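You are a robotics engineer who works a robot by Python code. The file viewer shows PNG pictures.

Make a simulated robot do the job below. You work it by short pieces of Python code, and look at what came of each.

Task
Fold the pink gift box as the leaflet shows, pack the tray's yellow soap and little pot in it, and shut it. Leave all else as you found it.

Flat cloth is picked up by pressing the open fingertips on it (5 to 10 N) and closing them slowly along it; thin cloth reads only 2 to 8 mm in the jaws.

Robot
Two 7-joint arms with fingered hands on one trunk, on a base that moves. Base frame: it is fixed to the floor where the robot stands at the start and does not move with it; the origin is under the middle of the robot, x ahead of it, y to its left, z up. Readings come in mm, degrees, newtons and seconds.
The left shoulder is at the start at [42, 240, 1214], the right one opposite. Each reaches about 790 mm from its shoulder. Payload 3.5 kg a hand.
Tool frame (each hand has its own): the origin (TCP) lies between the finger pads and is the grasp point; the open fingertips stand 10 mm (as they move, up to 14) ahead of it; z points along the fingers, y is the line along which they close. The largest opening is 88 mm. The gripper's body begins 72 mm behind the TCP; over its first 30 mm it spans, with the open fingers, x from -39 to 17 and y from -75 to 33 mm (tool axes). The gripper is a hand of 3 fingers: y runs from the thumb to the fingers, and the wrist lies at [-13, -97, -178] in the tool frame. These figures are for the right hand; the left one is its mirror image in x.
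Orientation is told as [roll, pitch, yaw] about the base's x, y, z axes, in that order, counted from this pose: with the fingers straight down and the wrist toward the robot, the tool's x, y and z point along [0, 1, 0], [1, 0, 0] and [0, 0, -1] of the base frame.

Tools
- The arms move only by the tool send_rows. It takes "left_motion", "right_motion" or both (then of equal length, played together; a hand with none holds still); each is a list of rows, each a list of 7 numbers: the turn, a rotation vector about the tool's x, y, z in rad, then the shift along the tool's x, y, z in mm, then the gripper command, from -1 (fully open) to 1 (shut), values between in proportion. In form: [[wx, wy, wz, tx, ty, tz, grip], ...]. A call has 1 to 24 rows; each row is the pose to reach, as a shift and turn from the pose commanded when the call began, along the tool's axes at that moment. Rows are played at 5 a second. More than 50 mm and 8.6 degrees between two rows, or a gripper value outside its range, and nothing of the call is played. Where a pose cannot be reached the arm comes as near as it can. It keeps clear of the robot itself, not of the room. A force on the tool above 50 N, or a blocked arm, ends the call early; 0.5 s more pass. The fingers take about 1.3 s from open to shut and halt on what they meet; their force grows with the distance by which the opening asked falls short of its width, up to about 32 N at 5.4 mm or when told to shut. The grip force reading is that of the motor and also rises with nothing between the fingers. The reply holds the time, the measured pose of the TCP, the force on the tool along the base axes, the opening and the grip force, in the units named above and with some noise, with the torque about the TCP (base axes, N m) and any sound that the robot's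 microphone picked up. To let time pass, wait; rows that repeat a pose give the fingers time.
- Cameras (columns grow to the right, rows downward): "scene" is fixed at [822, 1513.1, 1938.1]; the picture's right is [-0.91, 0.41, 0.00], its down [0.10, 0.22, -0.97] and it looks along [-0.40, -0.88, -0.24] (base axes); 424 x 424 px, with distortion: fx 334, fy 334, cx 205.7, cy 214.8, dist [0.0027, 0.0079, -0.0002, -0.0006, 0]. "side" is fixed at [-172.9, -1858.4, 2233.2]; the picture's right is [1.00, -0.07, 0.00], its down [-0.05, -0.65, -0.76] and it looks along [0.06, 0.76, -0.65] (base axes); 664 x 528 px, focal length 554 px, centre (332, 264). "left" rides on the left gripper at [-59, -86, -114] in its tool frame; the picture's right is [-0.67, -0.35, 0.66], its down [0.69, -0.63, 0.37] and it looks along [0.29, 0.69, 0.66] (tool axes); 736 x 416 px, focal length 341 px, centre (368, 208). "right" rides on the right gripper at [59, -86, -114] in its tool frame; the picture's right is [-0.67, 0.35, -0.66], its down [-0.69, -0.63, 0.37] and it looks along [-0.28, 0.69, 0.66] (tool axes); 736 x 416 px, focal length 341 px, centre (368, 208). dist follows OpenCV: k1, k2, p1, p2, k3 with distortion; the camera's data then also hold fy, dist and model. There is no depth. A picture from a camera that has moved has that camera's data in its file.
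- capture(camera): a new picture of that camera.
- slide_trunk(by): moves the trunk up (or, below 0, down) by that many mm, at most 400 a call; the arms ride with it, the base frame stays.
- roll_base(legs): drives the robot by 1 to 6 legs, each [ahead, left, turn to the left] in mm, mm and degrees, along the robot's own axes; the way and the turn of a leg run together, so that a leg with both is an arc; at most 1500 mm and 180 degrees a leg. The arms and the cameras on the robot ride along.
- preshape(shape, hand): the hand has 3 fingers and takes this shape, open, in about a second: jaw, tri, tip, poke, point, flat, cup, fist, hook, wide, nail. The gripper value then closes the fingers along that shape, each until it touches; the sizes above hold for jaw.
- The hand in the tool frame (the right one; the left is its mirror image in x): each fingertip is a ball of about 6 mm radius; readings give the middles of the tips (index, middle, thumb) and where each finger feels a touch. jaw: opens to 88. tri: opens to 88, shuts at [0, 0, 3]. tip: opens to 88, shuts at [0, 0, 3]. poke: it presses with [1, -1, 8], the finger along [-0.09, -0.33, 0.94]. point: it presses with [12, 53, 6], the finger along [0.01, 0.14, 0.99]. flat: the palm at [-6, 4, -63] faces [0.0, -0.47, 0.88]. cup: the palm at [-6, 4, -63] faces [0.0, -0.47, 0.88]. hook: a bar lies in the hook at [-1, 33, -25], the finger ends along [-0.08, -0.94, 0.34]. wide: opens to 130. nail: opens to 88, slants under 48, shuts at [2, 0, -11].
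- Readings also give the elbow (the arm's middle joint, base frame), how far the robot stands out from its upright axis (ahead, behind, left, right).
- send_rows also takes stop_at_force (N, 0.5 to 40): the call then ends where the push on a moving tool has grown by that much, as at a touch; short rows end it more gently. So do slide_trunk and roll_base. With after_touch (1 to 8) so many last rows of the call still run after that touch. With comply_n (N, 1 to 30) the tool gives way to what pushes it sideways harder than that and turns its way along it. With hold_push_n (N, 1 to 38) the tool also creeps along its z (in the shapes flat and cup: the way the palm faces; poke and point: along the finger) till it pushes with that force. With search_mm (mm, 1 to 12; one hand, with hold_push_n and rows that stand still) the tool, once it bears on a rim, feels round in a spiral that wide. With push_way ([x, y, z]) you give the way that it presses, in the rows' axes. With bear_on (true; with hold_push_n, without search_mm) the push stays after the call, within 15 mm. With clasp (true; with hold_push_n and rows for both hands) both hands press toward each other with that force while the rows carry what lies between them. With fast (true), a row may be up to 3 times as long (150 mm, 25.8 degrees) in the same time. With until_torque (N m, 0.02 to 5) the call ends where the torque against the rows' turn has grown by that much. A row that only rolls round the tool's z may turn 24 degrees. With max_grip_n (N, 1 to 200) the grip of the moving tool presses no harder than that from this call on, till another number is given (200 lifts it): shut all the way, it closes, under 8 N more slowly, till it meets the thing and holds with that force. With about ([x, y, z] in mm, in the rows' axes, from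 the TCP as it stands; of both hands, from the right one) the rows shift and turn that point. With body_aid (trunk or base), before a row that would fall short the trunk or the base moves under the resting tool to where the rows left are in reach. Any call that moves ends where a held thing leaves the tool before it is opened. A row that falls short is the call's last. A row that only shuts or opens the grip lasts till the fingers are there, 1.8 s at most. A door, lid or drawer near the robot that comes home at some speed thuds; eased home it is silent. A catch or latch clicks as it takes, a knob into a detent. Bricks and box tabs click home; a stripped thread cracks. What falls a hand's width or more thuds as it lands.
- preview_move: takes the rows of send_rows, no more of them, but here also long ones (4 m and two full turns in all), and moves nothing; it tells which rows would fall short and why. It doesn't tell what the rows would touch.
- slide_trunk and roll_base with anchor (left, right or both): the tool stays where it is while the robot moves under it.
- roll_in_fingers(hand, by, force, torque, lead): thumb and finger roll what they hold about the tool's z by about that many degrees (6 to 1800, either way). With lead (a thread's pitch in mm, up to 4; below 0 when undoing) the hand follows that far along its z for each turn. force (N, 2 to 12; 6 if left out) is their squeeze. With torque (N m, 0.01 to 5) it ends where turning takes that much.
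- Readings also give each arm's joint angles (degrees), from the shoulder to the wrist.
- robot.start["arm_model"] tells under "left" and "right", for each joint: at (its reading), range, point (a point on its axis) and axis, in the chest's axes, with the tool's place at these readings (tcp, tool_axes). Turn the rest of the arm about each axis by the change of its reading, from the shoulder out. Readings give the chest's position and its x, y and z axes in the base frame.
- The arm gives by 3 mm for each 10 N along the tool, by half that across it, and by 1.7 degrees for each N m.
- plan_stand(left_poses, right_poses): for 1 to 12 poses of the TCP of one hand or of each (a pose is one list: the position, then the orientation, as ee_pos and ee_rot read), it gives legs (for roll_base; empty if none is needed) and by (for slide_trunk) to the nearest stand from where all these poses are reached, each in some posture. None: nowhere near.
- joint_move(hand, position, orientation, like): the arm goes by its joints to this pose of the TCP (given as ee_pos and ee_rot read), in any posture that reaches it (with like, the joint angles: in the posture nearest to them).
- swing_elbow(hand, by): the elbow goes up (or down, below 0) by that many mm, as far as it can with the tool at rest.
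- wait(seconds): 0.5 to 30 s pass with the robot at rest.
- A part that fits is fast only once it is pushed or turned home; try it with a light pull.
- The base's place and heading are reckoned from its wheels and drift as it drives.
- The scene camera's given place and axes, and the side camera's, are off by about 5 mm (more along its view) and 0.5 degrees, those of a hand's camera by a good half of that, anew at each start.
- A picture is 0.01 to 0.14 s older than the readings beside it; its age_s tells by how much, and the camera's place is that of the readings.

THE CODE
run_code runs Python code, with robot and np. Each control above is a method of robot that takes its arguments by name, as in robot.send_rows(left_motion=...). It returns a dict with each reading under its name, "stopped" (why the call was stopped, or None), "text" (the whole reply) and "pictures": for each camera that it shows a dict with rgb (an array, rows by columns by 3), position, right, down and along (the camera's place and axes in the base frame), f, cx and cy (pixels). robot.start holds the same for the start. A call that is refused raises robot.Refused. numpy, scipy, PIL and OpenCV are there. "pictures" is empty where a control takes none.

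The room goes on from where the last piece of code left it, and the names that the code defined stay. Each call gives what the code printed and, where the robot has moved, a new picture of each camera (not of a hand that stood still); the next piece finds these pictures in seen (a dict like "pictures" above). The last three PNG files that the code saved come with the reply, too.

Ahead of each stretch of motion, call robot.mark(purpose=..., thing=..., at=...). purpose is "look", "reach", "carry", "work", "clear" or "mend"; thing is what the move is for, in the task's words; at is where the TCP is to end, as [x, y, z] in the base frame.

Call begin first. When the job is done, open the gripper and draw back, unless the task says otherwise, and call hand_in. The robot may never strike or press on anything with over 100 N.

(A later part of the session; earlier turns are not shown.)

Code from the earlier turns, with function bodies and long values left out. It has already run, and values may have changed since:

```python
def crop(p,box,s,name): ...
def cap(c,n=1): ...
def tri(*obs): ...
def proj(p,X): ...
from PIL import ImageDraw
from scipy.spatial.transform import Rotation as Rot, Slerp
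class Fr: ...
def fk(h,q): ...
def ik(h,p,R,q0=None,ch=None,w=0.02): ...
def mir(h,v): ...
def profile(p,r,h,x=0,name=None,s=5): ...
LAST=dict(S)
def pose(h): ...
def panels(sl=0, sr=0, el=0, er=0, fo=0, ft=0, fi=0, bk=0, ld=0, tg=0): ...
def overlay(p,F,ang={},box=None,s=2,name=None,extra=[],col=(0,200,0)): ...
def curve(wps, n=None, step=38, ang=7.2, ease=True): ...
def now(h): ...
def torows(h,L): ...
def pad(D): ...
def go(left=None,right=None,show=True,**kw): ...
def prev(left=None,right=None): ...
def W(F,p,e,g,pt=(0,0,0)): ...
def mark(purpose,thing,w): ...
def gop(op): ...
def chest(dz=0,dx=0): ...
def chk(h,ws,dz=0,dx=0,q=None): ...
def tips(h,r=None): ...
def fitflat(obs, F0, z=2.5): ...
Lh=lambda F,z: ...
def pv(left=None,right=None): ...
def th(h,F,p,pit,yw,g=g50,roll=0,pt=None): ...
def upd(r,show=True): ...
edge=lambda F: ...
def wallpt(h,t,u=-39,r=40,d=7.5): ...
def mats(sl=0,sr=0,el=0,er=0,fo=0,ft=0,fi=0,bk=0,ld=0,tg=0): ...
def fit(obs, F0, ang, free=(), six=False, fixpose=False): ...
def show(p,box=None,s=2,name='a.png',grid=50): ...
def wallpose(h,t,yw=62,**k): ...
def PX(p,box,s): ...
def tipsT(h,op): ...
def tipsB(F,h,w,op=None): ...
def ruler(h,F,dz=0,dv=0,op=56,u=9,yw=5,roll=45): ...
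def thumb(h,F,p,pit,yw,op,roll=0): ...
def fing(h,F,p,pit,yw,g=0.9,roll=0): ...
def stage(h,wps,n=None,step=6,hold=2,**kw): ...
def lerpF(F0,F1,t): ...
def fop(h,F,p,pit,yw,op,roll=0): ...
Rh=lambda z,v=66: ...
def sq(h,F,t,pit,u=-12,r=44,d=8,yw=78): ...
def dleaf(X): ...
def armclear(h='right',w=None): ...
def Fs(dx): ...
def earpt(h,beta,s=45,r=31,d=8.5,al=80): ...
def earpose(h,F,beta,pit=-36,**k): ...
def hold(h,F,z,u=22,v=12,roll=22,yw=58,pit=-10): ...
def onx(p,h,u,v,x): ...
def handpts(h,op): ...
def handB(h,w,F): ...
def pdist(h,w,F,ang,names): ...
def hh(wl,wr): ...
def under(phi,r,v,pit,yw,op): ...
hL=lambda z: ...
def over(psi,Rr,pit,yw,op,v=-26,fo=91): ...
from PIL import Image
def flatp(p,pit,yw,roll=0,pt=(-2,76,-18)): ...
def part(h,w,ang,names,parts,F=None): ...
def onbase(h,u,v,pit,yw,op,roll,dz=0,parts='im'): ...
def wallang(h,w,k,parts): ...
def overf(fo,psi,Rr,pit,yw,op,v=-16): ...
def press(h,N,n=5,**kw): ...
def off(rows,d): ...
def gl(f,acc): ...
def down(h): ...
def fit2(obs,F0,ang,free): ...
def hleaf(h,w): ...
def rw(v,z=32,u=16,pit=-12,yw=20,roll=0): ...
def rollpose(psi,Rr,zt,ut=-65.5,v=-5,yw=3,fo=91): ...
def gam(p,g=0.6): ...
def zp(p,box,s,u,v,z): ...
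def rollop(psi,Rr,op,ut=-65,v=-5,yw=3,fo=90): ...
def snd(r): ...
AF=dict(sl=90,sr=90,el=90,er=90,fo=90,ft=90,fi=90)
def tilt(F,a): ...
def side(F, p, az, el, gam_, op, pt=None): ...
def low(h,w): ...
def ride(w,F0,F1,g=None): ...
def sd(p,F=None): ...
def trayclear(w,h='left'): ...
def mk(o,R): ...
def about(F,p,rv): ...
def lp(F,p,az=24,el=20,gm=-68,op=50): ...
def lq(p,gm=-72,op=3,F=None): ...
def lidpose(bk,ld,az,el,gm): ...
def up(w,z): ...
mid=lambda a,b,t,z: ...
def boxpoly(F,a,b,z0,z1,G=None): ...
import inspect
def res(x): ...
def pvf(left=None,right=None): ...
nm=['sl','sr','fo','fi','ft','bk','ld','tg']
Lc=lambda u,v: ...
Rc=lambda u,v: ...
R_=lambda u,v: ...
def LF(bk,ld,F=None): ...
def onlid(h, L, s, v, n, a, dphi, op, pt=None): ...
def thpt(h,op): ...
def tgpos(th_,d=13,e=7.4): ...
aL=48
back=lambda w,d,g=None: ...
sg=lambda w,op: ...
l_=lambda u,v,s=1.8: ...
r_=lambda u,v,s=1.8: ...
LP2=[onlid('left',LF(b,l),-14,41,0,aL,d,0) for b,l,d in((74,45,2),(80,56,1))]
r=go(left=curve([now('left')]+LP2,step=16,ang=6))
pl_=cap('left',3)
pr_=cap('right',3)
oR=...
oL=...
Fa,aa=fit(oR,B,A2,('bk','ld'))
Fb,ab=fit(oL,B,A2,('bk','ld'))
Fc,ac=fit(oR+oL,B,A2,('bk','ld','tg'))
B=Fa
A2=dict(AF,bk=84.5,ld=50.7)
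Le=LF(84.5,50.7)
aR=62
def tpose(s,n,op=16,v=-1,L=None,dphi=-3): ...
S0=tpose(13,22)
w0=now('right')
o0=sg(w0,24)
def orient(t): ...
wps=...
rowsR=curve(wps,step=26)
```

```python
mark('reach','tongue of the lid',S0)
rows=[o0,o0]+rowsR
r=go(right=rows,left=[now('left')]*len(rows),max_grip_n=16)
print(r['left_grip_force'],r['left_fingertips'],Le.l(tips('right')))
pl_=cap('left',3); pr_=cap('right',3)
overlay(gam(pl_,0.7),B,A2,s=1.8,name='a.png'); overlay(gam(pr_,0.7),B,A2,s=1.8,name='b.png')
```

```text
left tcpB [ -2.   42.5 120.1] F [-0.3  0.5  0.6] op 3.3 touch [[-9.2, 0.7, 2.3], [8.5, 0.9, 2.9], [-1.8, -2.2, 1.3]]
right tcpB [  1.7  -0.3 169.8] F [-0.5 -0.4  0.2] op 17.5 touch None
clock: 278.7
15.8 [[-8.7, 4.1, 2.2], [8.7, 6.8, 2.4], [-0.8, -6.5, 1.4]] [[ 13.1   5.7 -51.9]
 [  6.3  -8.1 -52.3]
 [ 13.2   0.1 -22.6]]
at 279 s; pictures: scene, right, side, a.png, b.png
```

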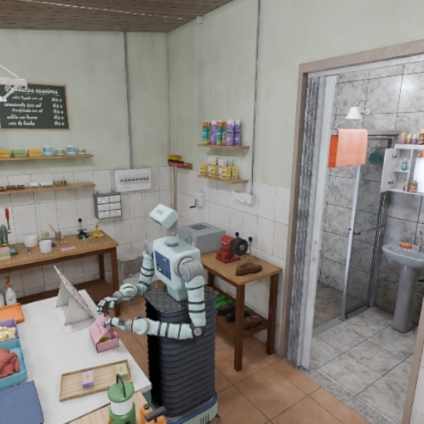

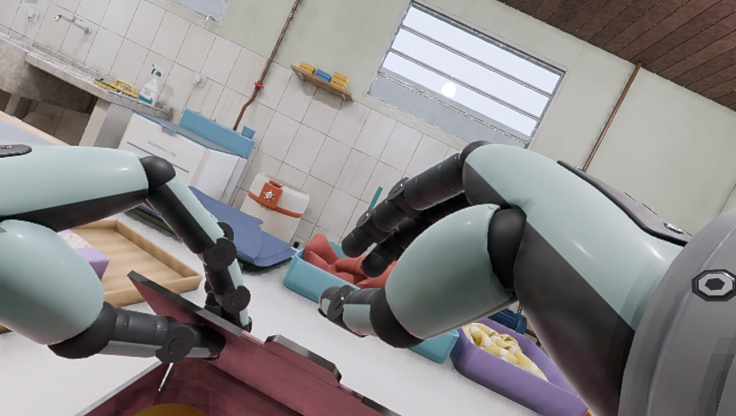

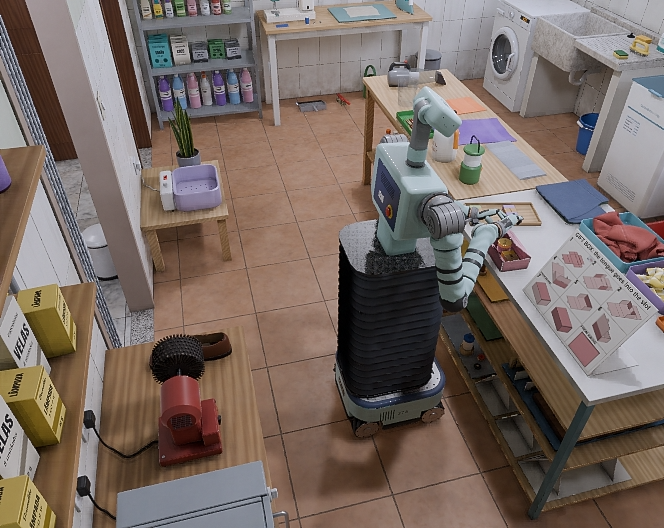

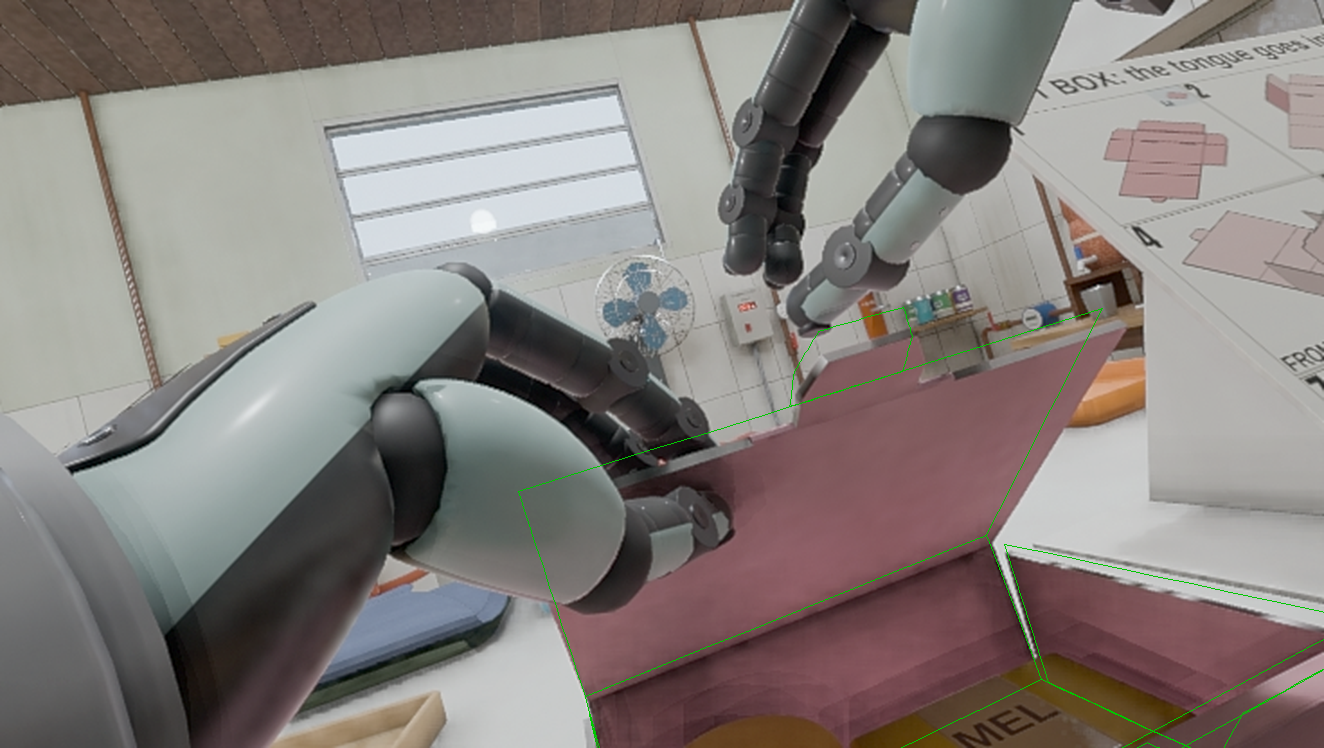

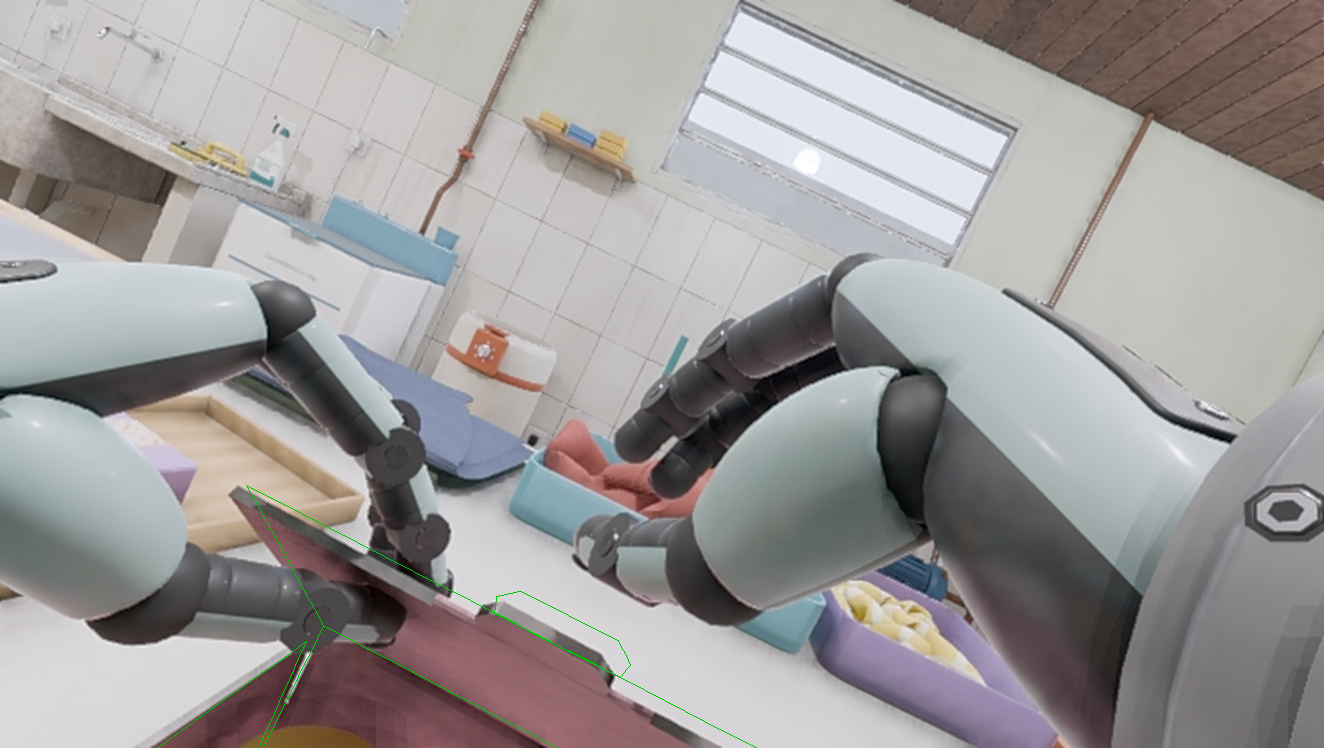

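```python
def ballov(p,box,s,name,hs=('left','right'),polys=[],g=0.7):
    im=Image.fromarray(gam(p,g)['rgb']).crop(box); im=im.resize((int(im.width*s),int(im.height*s)),Image.LANCZOS); d=ImageDraw.Draw(im)
    for h in hs:
        for X in tips(h):
            z=(X-p['position'])@p['along']
            if z<20: continue
            c=(proj(p,X)[0]+.5-box[:2])*s; rr=6.3*p['f']/z*s; d.ellipse([c[0]-rr,c[1]-rr,c[0]+rr,c[1]+rr],outline=(0,255,255))
    for poly in polys:
        q=(proj(p,poly)+.5-box[:2])*s; d.line([tuple(x) for x in q]+[tuple(q[0])],fill=(0,255,0))
    im.save(name)
ballov(pl_,(370,110,640,280),5.5,'a.png'); ballov(pr_,(120,220,420,416),5,'b.png')
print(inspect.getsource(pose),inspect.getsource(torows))
```

```text
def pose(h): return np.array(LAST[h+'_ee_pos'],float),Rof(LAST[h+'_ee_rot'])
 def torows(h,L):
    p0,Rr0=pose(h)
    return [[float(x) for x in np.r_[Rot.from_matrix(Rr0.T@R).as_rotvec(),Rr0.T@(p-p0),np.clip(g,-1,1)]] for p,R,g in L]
at 279 s; pictures: a.png, b.png
```

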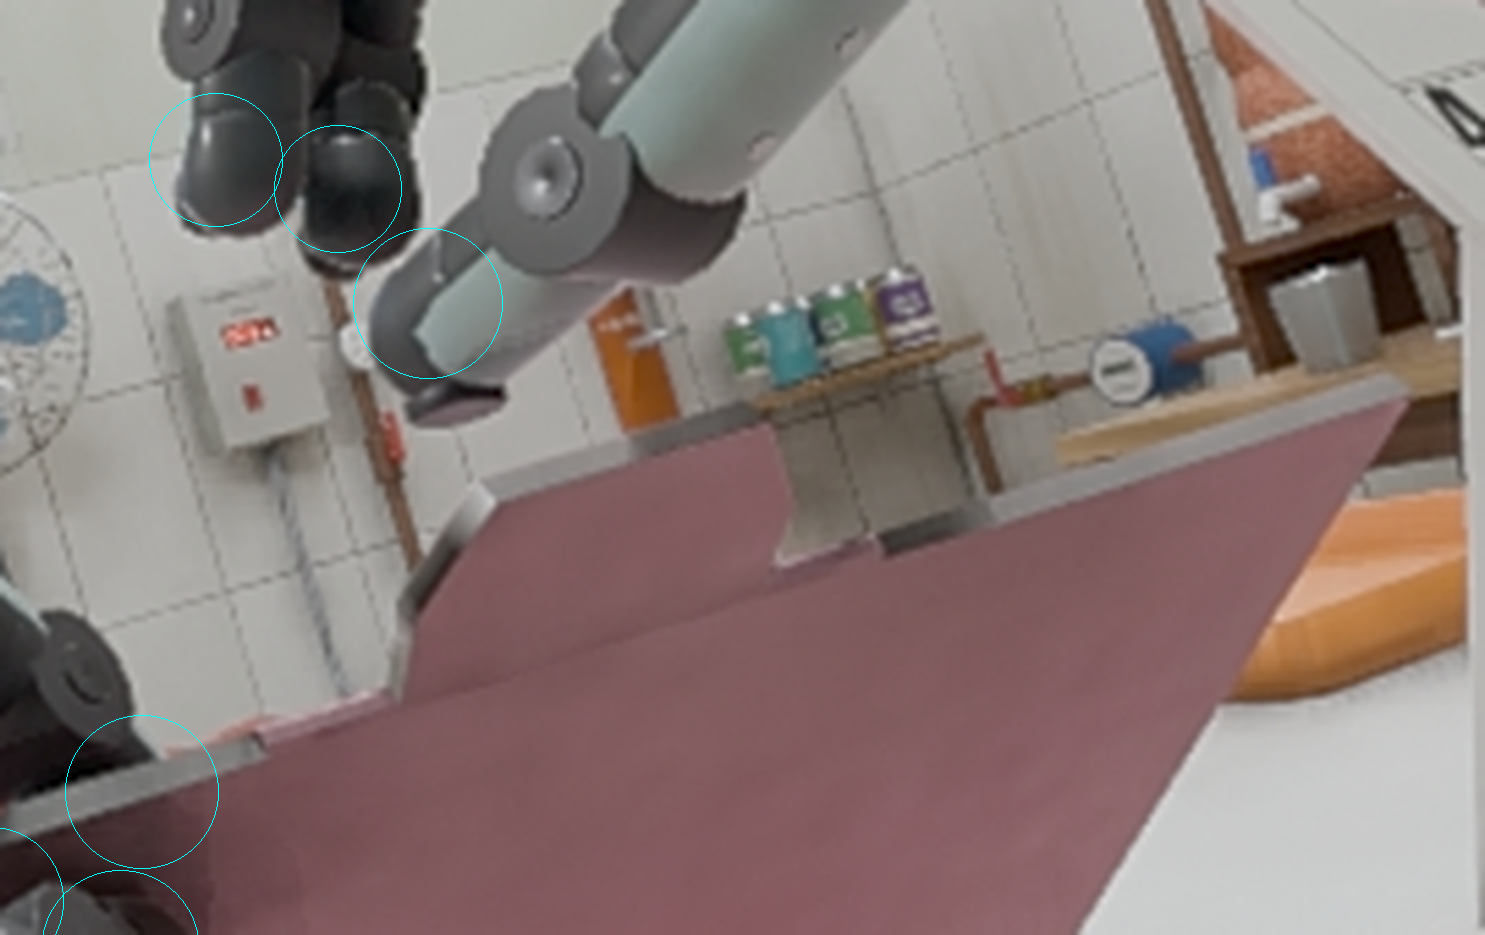

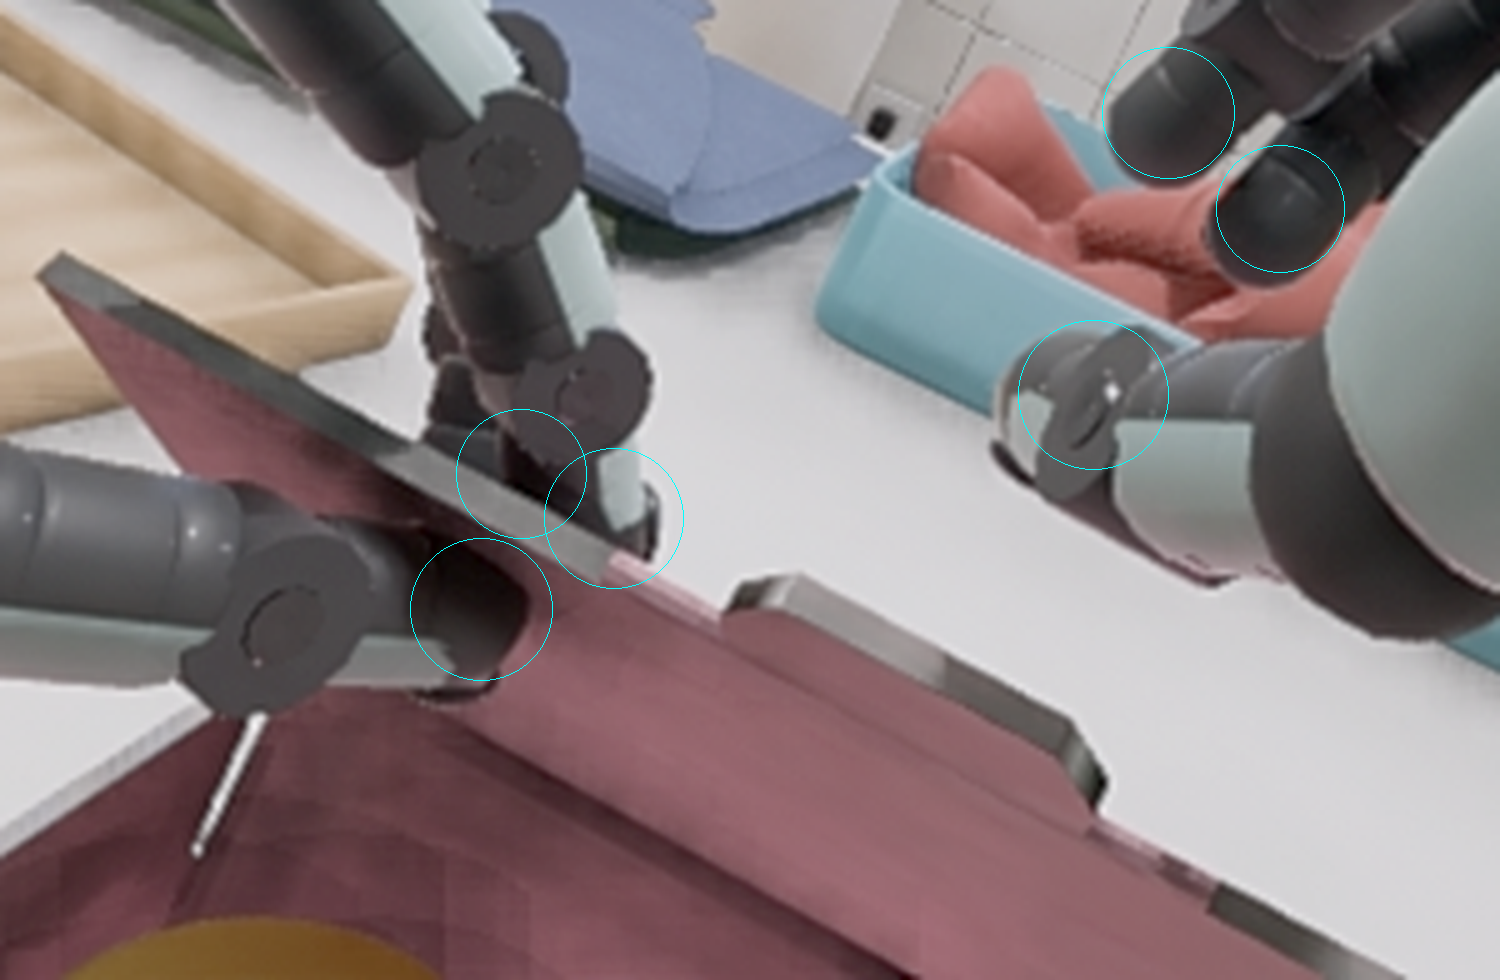

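```python
lq=lambda u,v:(pl_,370+(u-18)/5.5-.5,110+(v-21)/5.5-.5); rq=lambda u,v:(pr_,120+(u+11)/5-.5,220+(v-11)/5-.5)
Q={}
for n,a,b in(('tipL',(488,492),(783,590)),('tipR',(760,415),(1063,735)),('rootL',(397,697),(722,622)),('rootR',(778,562),(1097,815)),('notchL',(262,743),(608,565)),('notchR',(880,546),(1212,895))):
    X,e=tri(lq(*a),rq(*b)); Q[n]=X; print(n,Le.l(X),e)
print(Le.l(tips('left')))
```

```text
tipL [19.1 13.2  3.6] [0.4, 0.4]
tipR [18.9 -9.5  3.7] [0.4, 0.4]
rootL [-0.1 18.3  2.5] [0.8, 0.8]
rootR [  2.2 -15.5   3.1] [0.7, 0.7]
notchL [-1.4 29.3  2. ] [0.5, 0.5]
notchR [  0.1 -26.2   3.5] [0.3, 0.3]
[[-14.1  34.5  -4.2]
 [-25.8  47.3  -7.4]
 [-19.1  41.    6.2]]
at 279 s; pictures: none, as the robot has not moved
```

```python
Le=mk(Le.w((0,1.7,2.2)),Le.R)
TP=lambda t_,op=16,d=12:tpose(*tgpos(t_,d),op=op,v=0)
mark('work','tongue of the lid',TP(140))
wps=[now('right'),tpose(12.5,12,v=0),TP(10),TP(35),TP(60),TP(90)]
r=go(right=curve(wps,n=8))
print(r['left_grip_force'],r['left_fingertips'],Le.l(tips('right')),tgpos(90,12))
pl_=cap('left',3); pr_=cap('right',3)
overlay(gam(pl_,0.7),B,dict(A2,tg=90),s=1.8,name='a.png'); ballov(pr_,(120,170,460,416),4,'b.png')
```

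```text
left tcpB [ -1.7  41.1 120.1] F [ 0.7 -0.6 -0.9] op 2.7 touch [[-6.6, 1.6, 2.8], [9.1, 0.5, 1.7], [-1.3, -1.7, 1.9]]
right tcpB [-22.3  -2.2 138.5] F [-0.9 -0.4  2. ] op 16.1 touch [None, None, [-4.4, -19.8, 9.6]]
clock: 280.8
15.5 [[-7.7, 4.7, 3.0], [8.3, 5.3, 2.1], [-1.6, -6.5, 2.5]] [[  8.1   2.2 -15. ]
 [  1.1 -11.5 -15.5]
 [  7.   -3.2  16.4]] (np.float64(7.400000000000001), np.float64(-12.0))
at 281 s; pictures: scene, right, side, a.png, b.png
```

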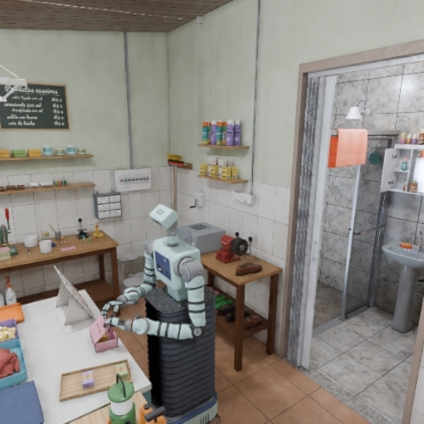

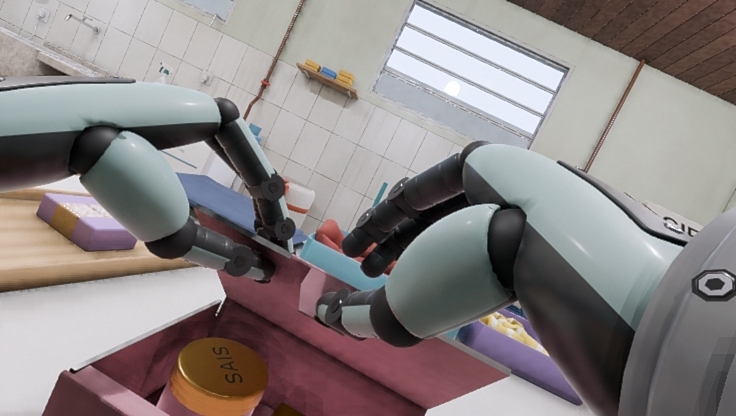

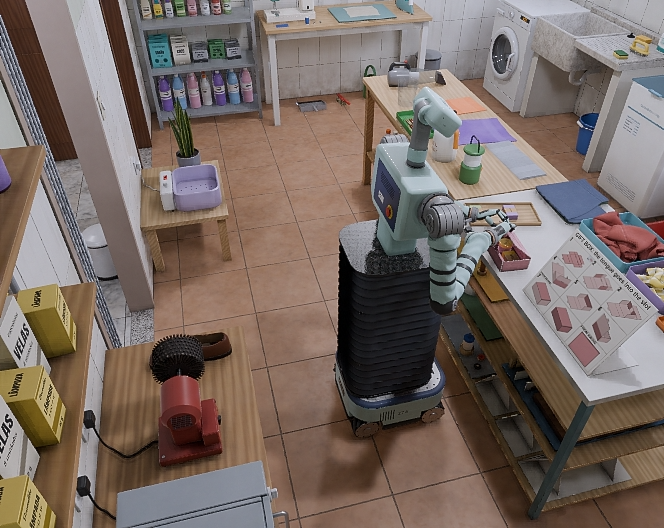

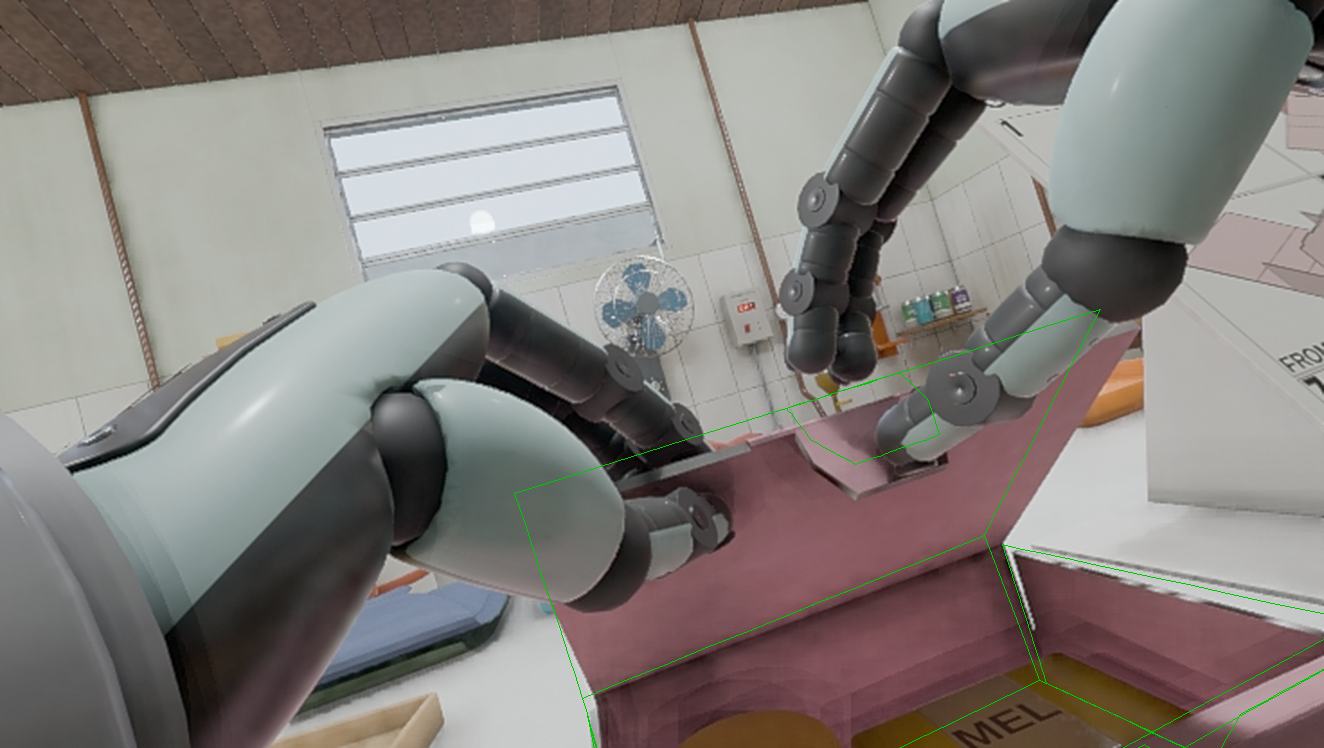

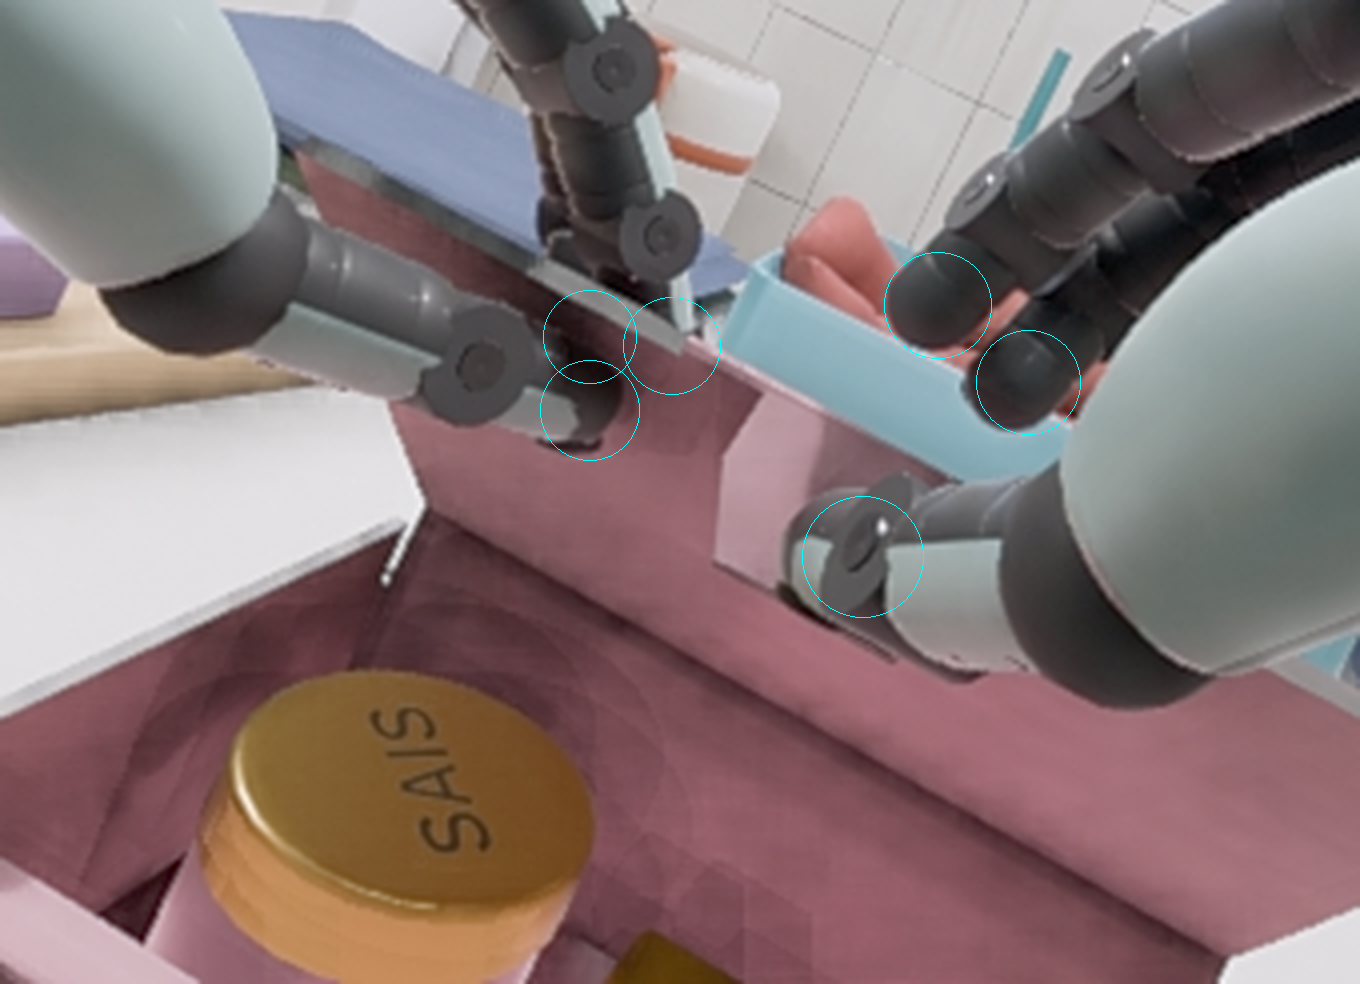

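```python
print(LAST['right_fingertips'])
def tp2(s,n,op,ty=None,v=0,L=None,dphi=-3):
    pt=np.array(thpt('right',op),float)
    if ty is not None: pt[1]=ty
    return onlid('right',L or Le,s,v,n,aR,dphi,op,pt=pt)
w1=tp2(2.5,-14.5,16,-15.5); w2=tp2(-2.5,-14.2,16,-15); w3=tp2(-6,-13.5,12,-12.8)
for w in(now('right'),w1,w2,w3): print(Le.l(w[0]),tipsB(Le,'right',w).ravel(),hh(now('left'),w))
r=go(right=[w1,w2,w3,w3],max_grip_n=6)
print(r['left_grip_force'],r['right_grip_force'],r['right_fingertips'],Le.l(tips('right')))
pl_=cap('left',3); pr_=cap('right',3)
ballov(pl_,(370,110,670,330),4.5,'a.png'); ballov(pr_,(120,170,460,416),4,'b.png')
```

```text
[[5.3, 13.8, 3.0], [-10.1, 14.6, 2.6], [-0.7, -17.6, 2.9]]
[ 8.9 -3.9 -1.3] [  8.1   1.6 -14.7   0.6 -10.1 -15.4   8.   -2.4  12.9] (28.0, 'i0.2', 'i0.0')
[ 3.4 -1.5 -1.1] [  2.5   3.9 -14.5  -5.   -7.7 -15.2   2.4   0.   13.2] (23.0, 'i0.0', 'i0.0')
[-1.6 -1.5 -0.9] [ -2.5   3.9 -14.3 -10.   -7.7 -15.   -2.5   0.   13.4] (20.5, 'i0.0', 'i0.0')
[-5.  -1.5  0.6] [ -5.7   3.9 -10.8 -13.2  -7.7 -11.5  -6.    0.   12.9] (18.8, 'i0.0', 'i0.0')
left tcpB [ -2.8  41.6 121.1] F [ 0.9 -0.8  2.3] op 2.7 touch [[-3.0, 1.2, 2.9], [8.9, 2.6, 2.1], [-0.9, -1.2, 1.9]]
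right tcpB [-13.9   2.6 125.3] F [-1.7  0.4 -0.1] op 15.6 touch [None, None, [-2.3, -6.1, 3.7]]
clock: 282.1
16.1 3.5 [[5.1, 9.8, 2.0], [-9.8, 11.7, 2.1], [-0.1, -11.7, 1.2]] [[ -6.2   6.3  -7.6]
 [-13.4  -6.8  -9.2]
 [ -6.8   1.3  13.9]]
at 282 s; pictures: scene, right, side, a.png, b.png
```

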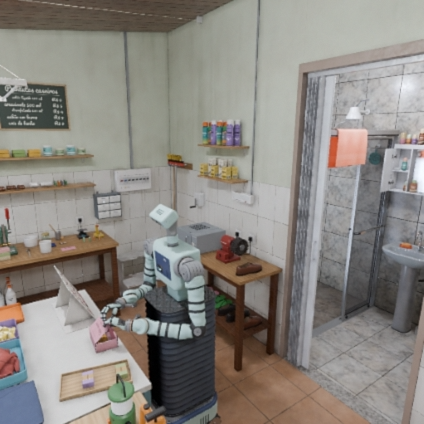

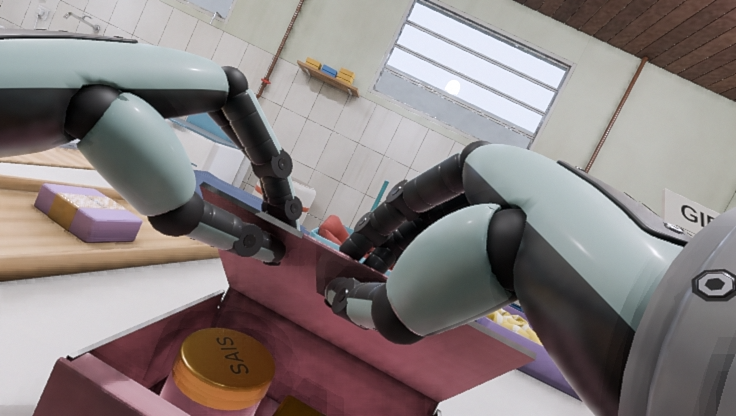

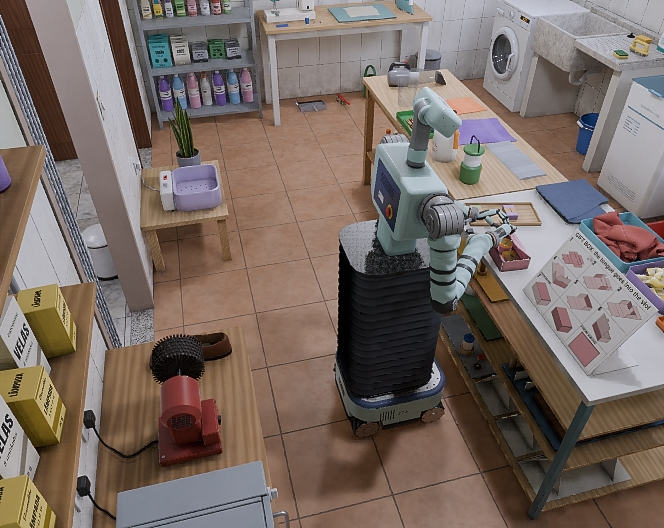

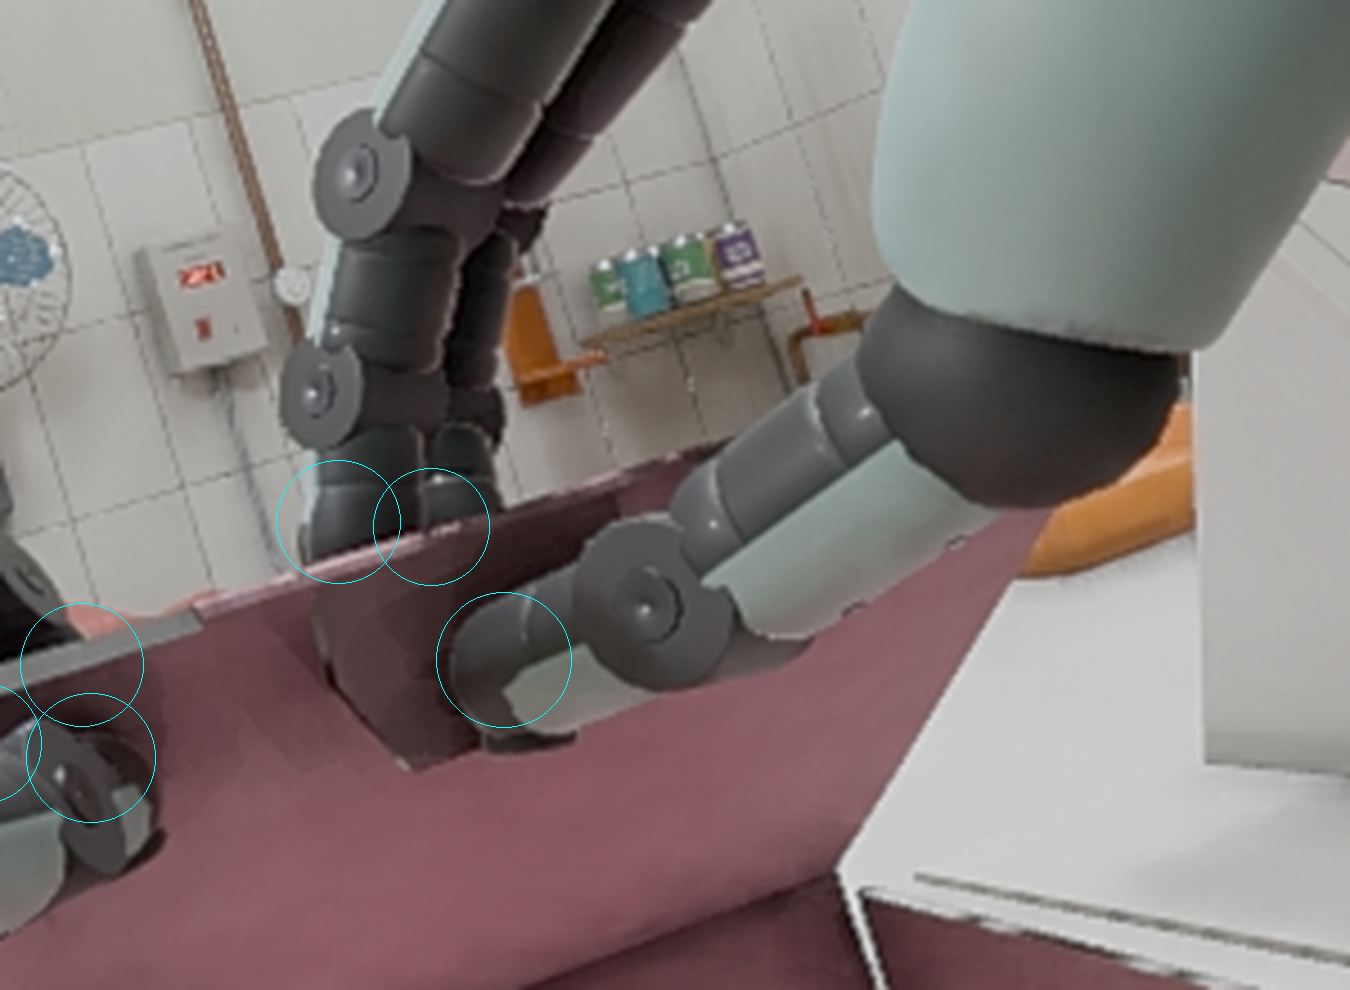

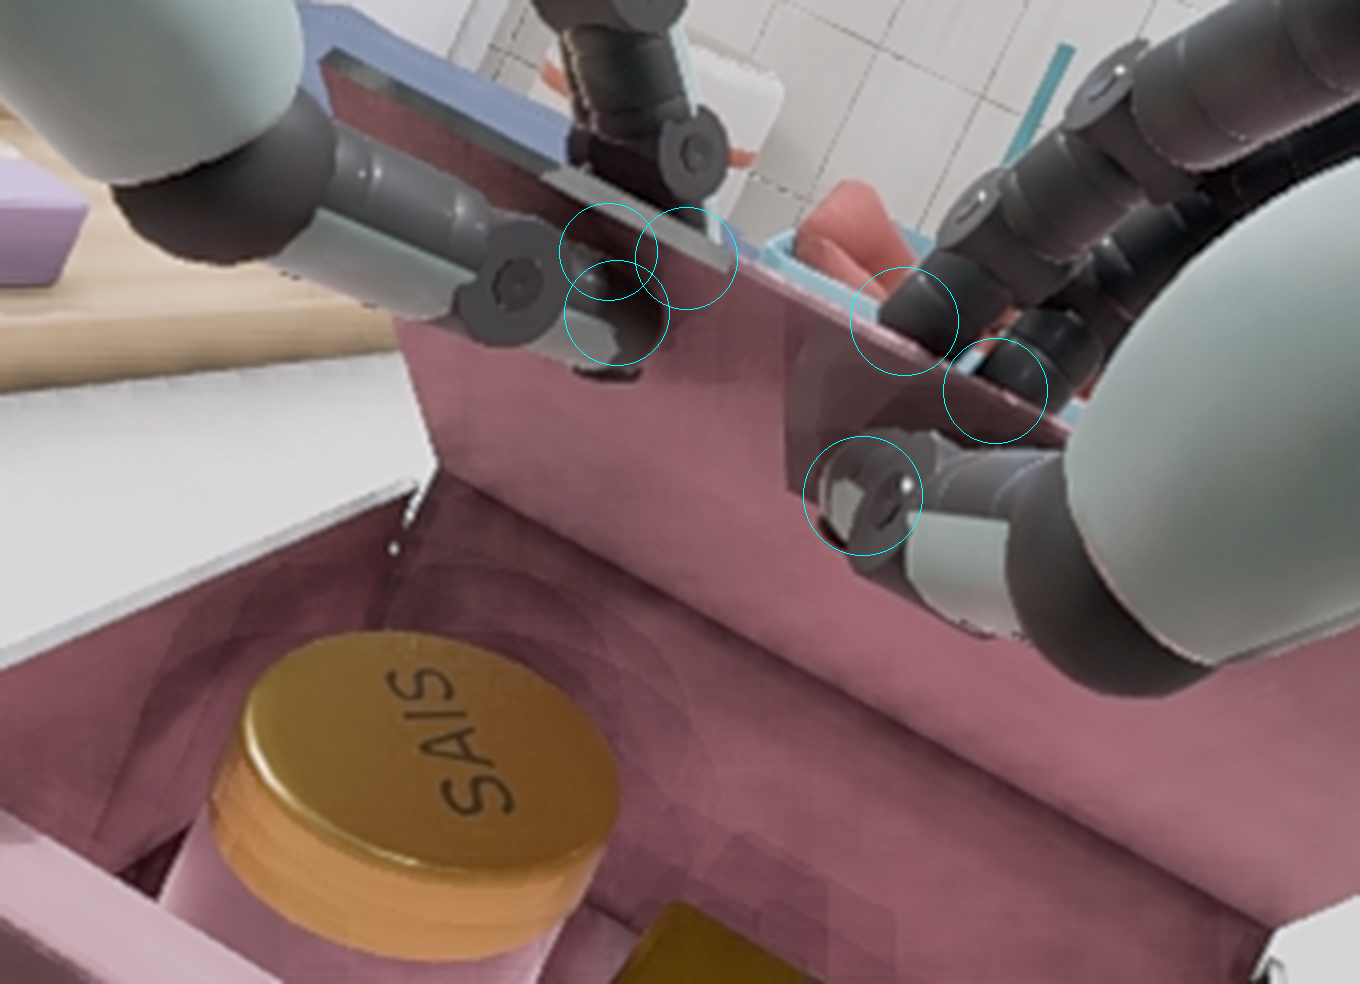

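```python
lq=lambda u,v:(pl_,370+u/4.5-3.3-.5,110+v/4.5-3.8-.5); rq=lambda u,v:(pr_,120+u/4+2.2-.5,170+v/4-2.2-.5)
for n,a,b in(('tipL',(413,770),(788,488)),('rootL',(312,583),(786,305)),('notchL',(198,608),(736,260))):
    X,e=tri(lq(*a),rq(*b)); Q[n]=X; print(n,Le.l(X),e)
d=Le.l(Q['tipL'])-Le.l(Q['rootL']); print(np.degrees(np.arctan2(d[2],d[0])),np.hypot(d[0],d[2]))
overlay(gam(pl_,0.7),B,dict(A2,tg=135),s=1.8,name='a.png'); overlay(gam(pr_,0.7),B,dict(A2,tg=135),s=1.8,name='b.png')
```

```text
tipL [-19.4   9.3  10.5] [0.9, 0.9]
rootL [ 1.4 17.3  1.5] [0.7, 0.7]
notchL [-4.  25.9 -4.4] [0.7, 0.7]
156.54041982947868 22.765047014133092
at 282 s; pictures: a.png, b.png
```

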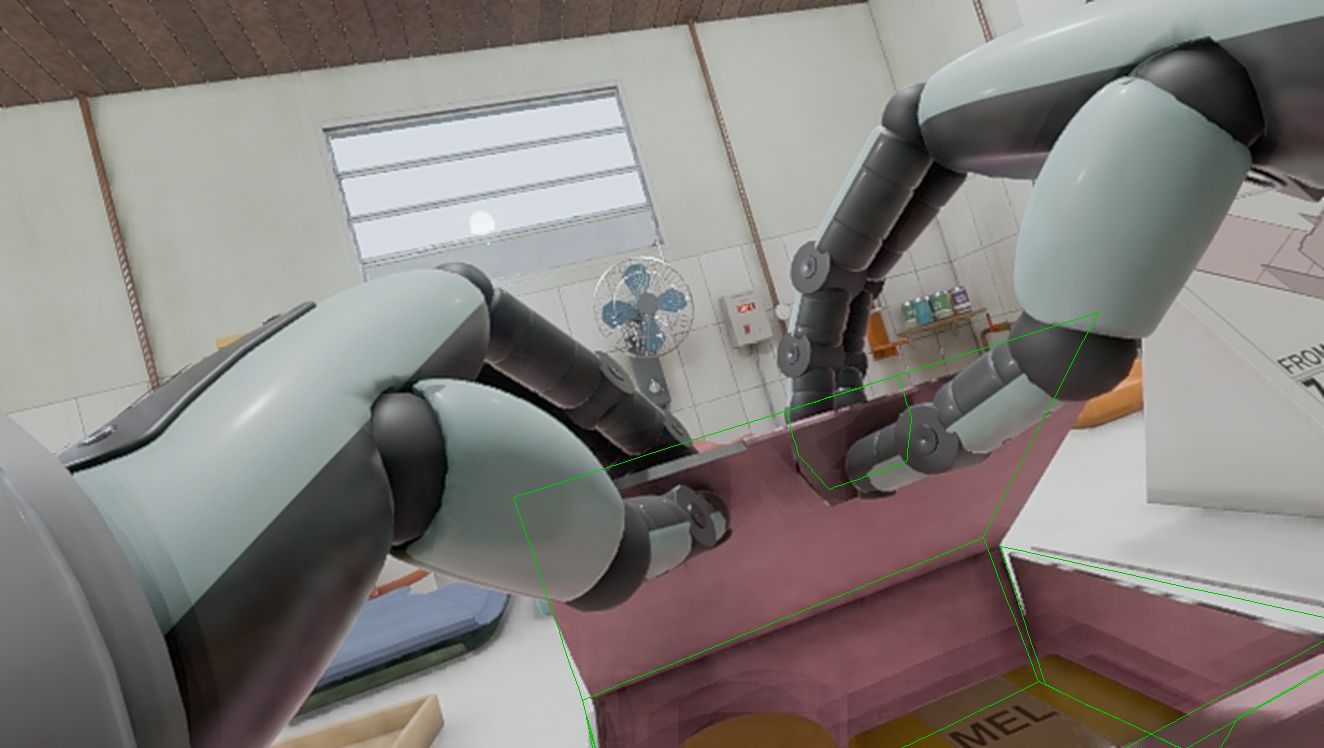

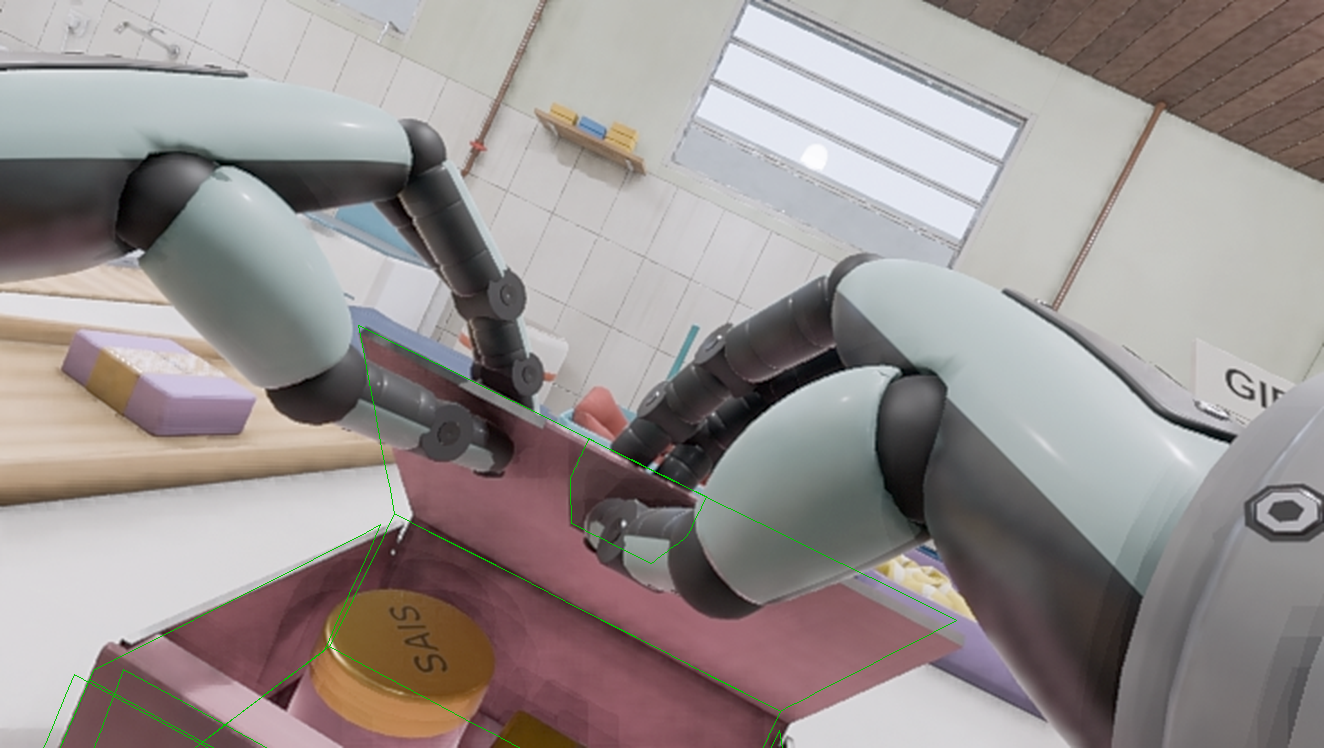

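```python
crop(gam(pr_,0.6),(30,160,560,416),2.8,'a.png')
```

```text
at 282 s; pictures: a.png
```

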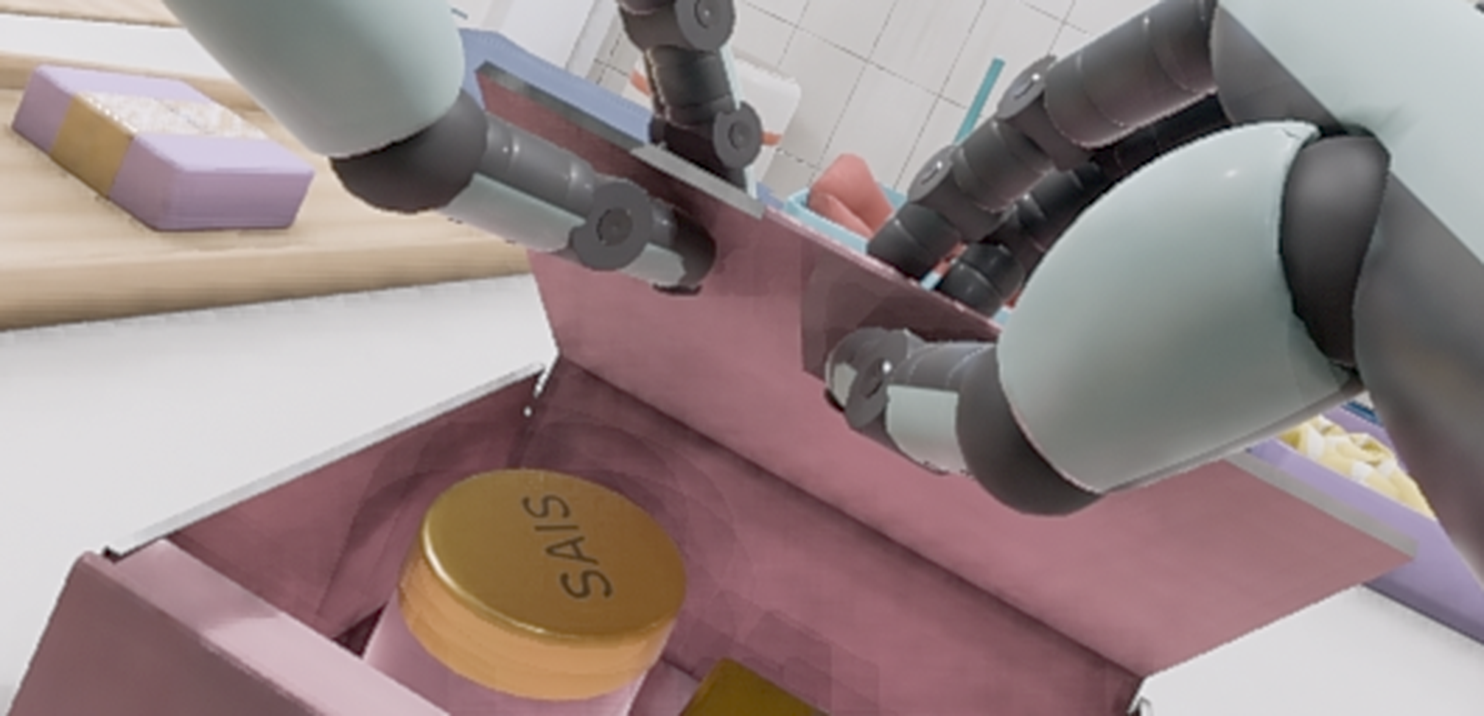

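```python
c_=lambda u,v:(pr_,30+u/2.8-.5,160+v/2.8-.5)
oR=[(*c_(482,70),'ld',(220,81.5,1)),(*c_(1417,549),'ld',(220,-81.5,1)),(*c_(560,357),'bk',(112,81.5,2)),(*c_(1143,677),'bk',(112,-81.5,2)),(*c_(541,367),'sl',(53,135,1)),(*c_(1143,703),'sr',(53,-135,1)),(*c_(82,555),'fo',(-110.5,82.5,0)),(*c_(110,548),'sl',(-53,135,1))]
Fa,aa=fit(oR,B,A2,('bk','ld')); print(B.l(Fa.o),Fa.yaw-B.yaw)
Fb,ab=fit(oR,B,A2,('bk','ld'),six=True); print(B.l(Fb.o),Fb.yaw-B.yaw)
La=LF(aa['bk'],aa['ld'],Fa); print(La.l(tips('left')),La.l(tips('right')),Le.l(La.o))
```

```text
T [ 82.9 -35.9   0. ] yaw 4.7 roll,pitch [ 0. -0.] {'sl': 90.0, 'sr': 90.0, 'el': 90.0, 'er': 90.0, 'fo': 90.0, 'ft': 90.0, 'fi': 90.0, 'bk': 87.0, 'ld': 50.0} res [0.3 1.4 1.  1.4 0.5 0.7 0.4 0.8]
[ 3.9 -0.3  0. ] -3.6497032044750632
T [ 81.5 -36.1   0.6] yaw 5.3 roll,pitch [0.3 0.8] {'sl': 90.0, 'sr': 90.0, 'el': 90.0, 'er': 90.0, 'fo': 90.0, 'ft': 90.0, 'fi': 90.0, 'bk': 86.2, 'ld': 51.5} res [0.6 0.8 1.2 1.1 0.3 0.4 0.4 0.5]
[ 2.5 -0.6  0.6] -3.0362401341737586
[[-13.7  36.4  -6.2]
 [-21.5  47.9  -6.3]
 [-14.5  39.3   4.1]] [[ -5.1   7.6  -7.1]
 [-12.9  -5.   -9. ]
 [ -5.3   1.7  14.2]] [-1.  -0.8  0. ]
at 282 s; pictures: none, as the robot has not moved
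```

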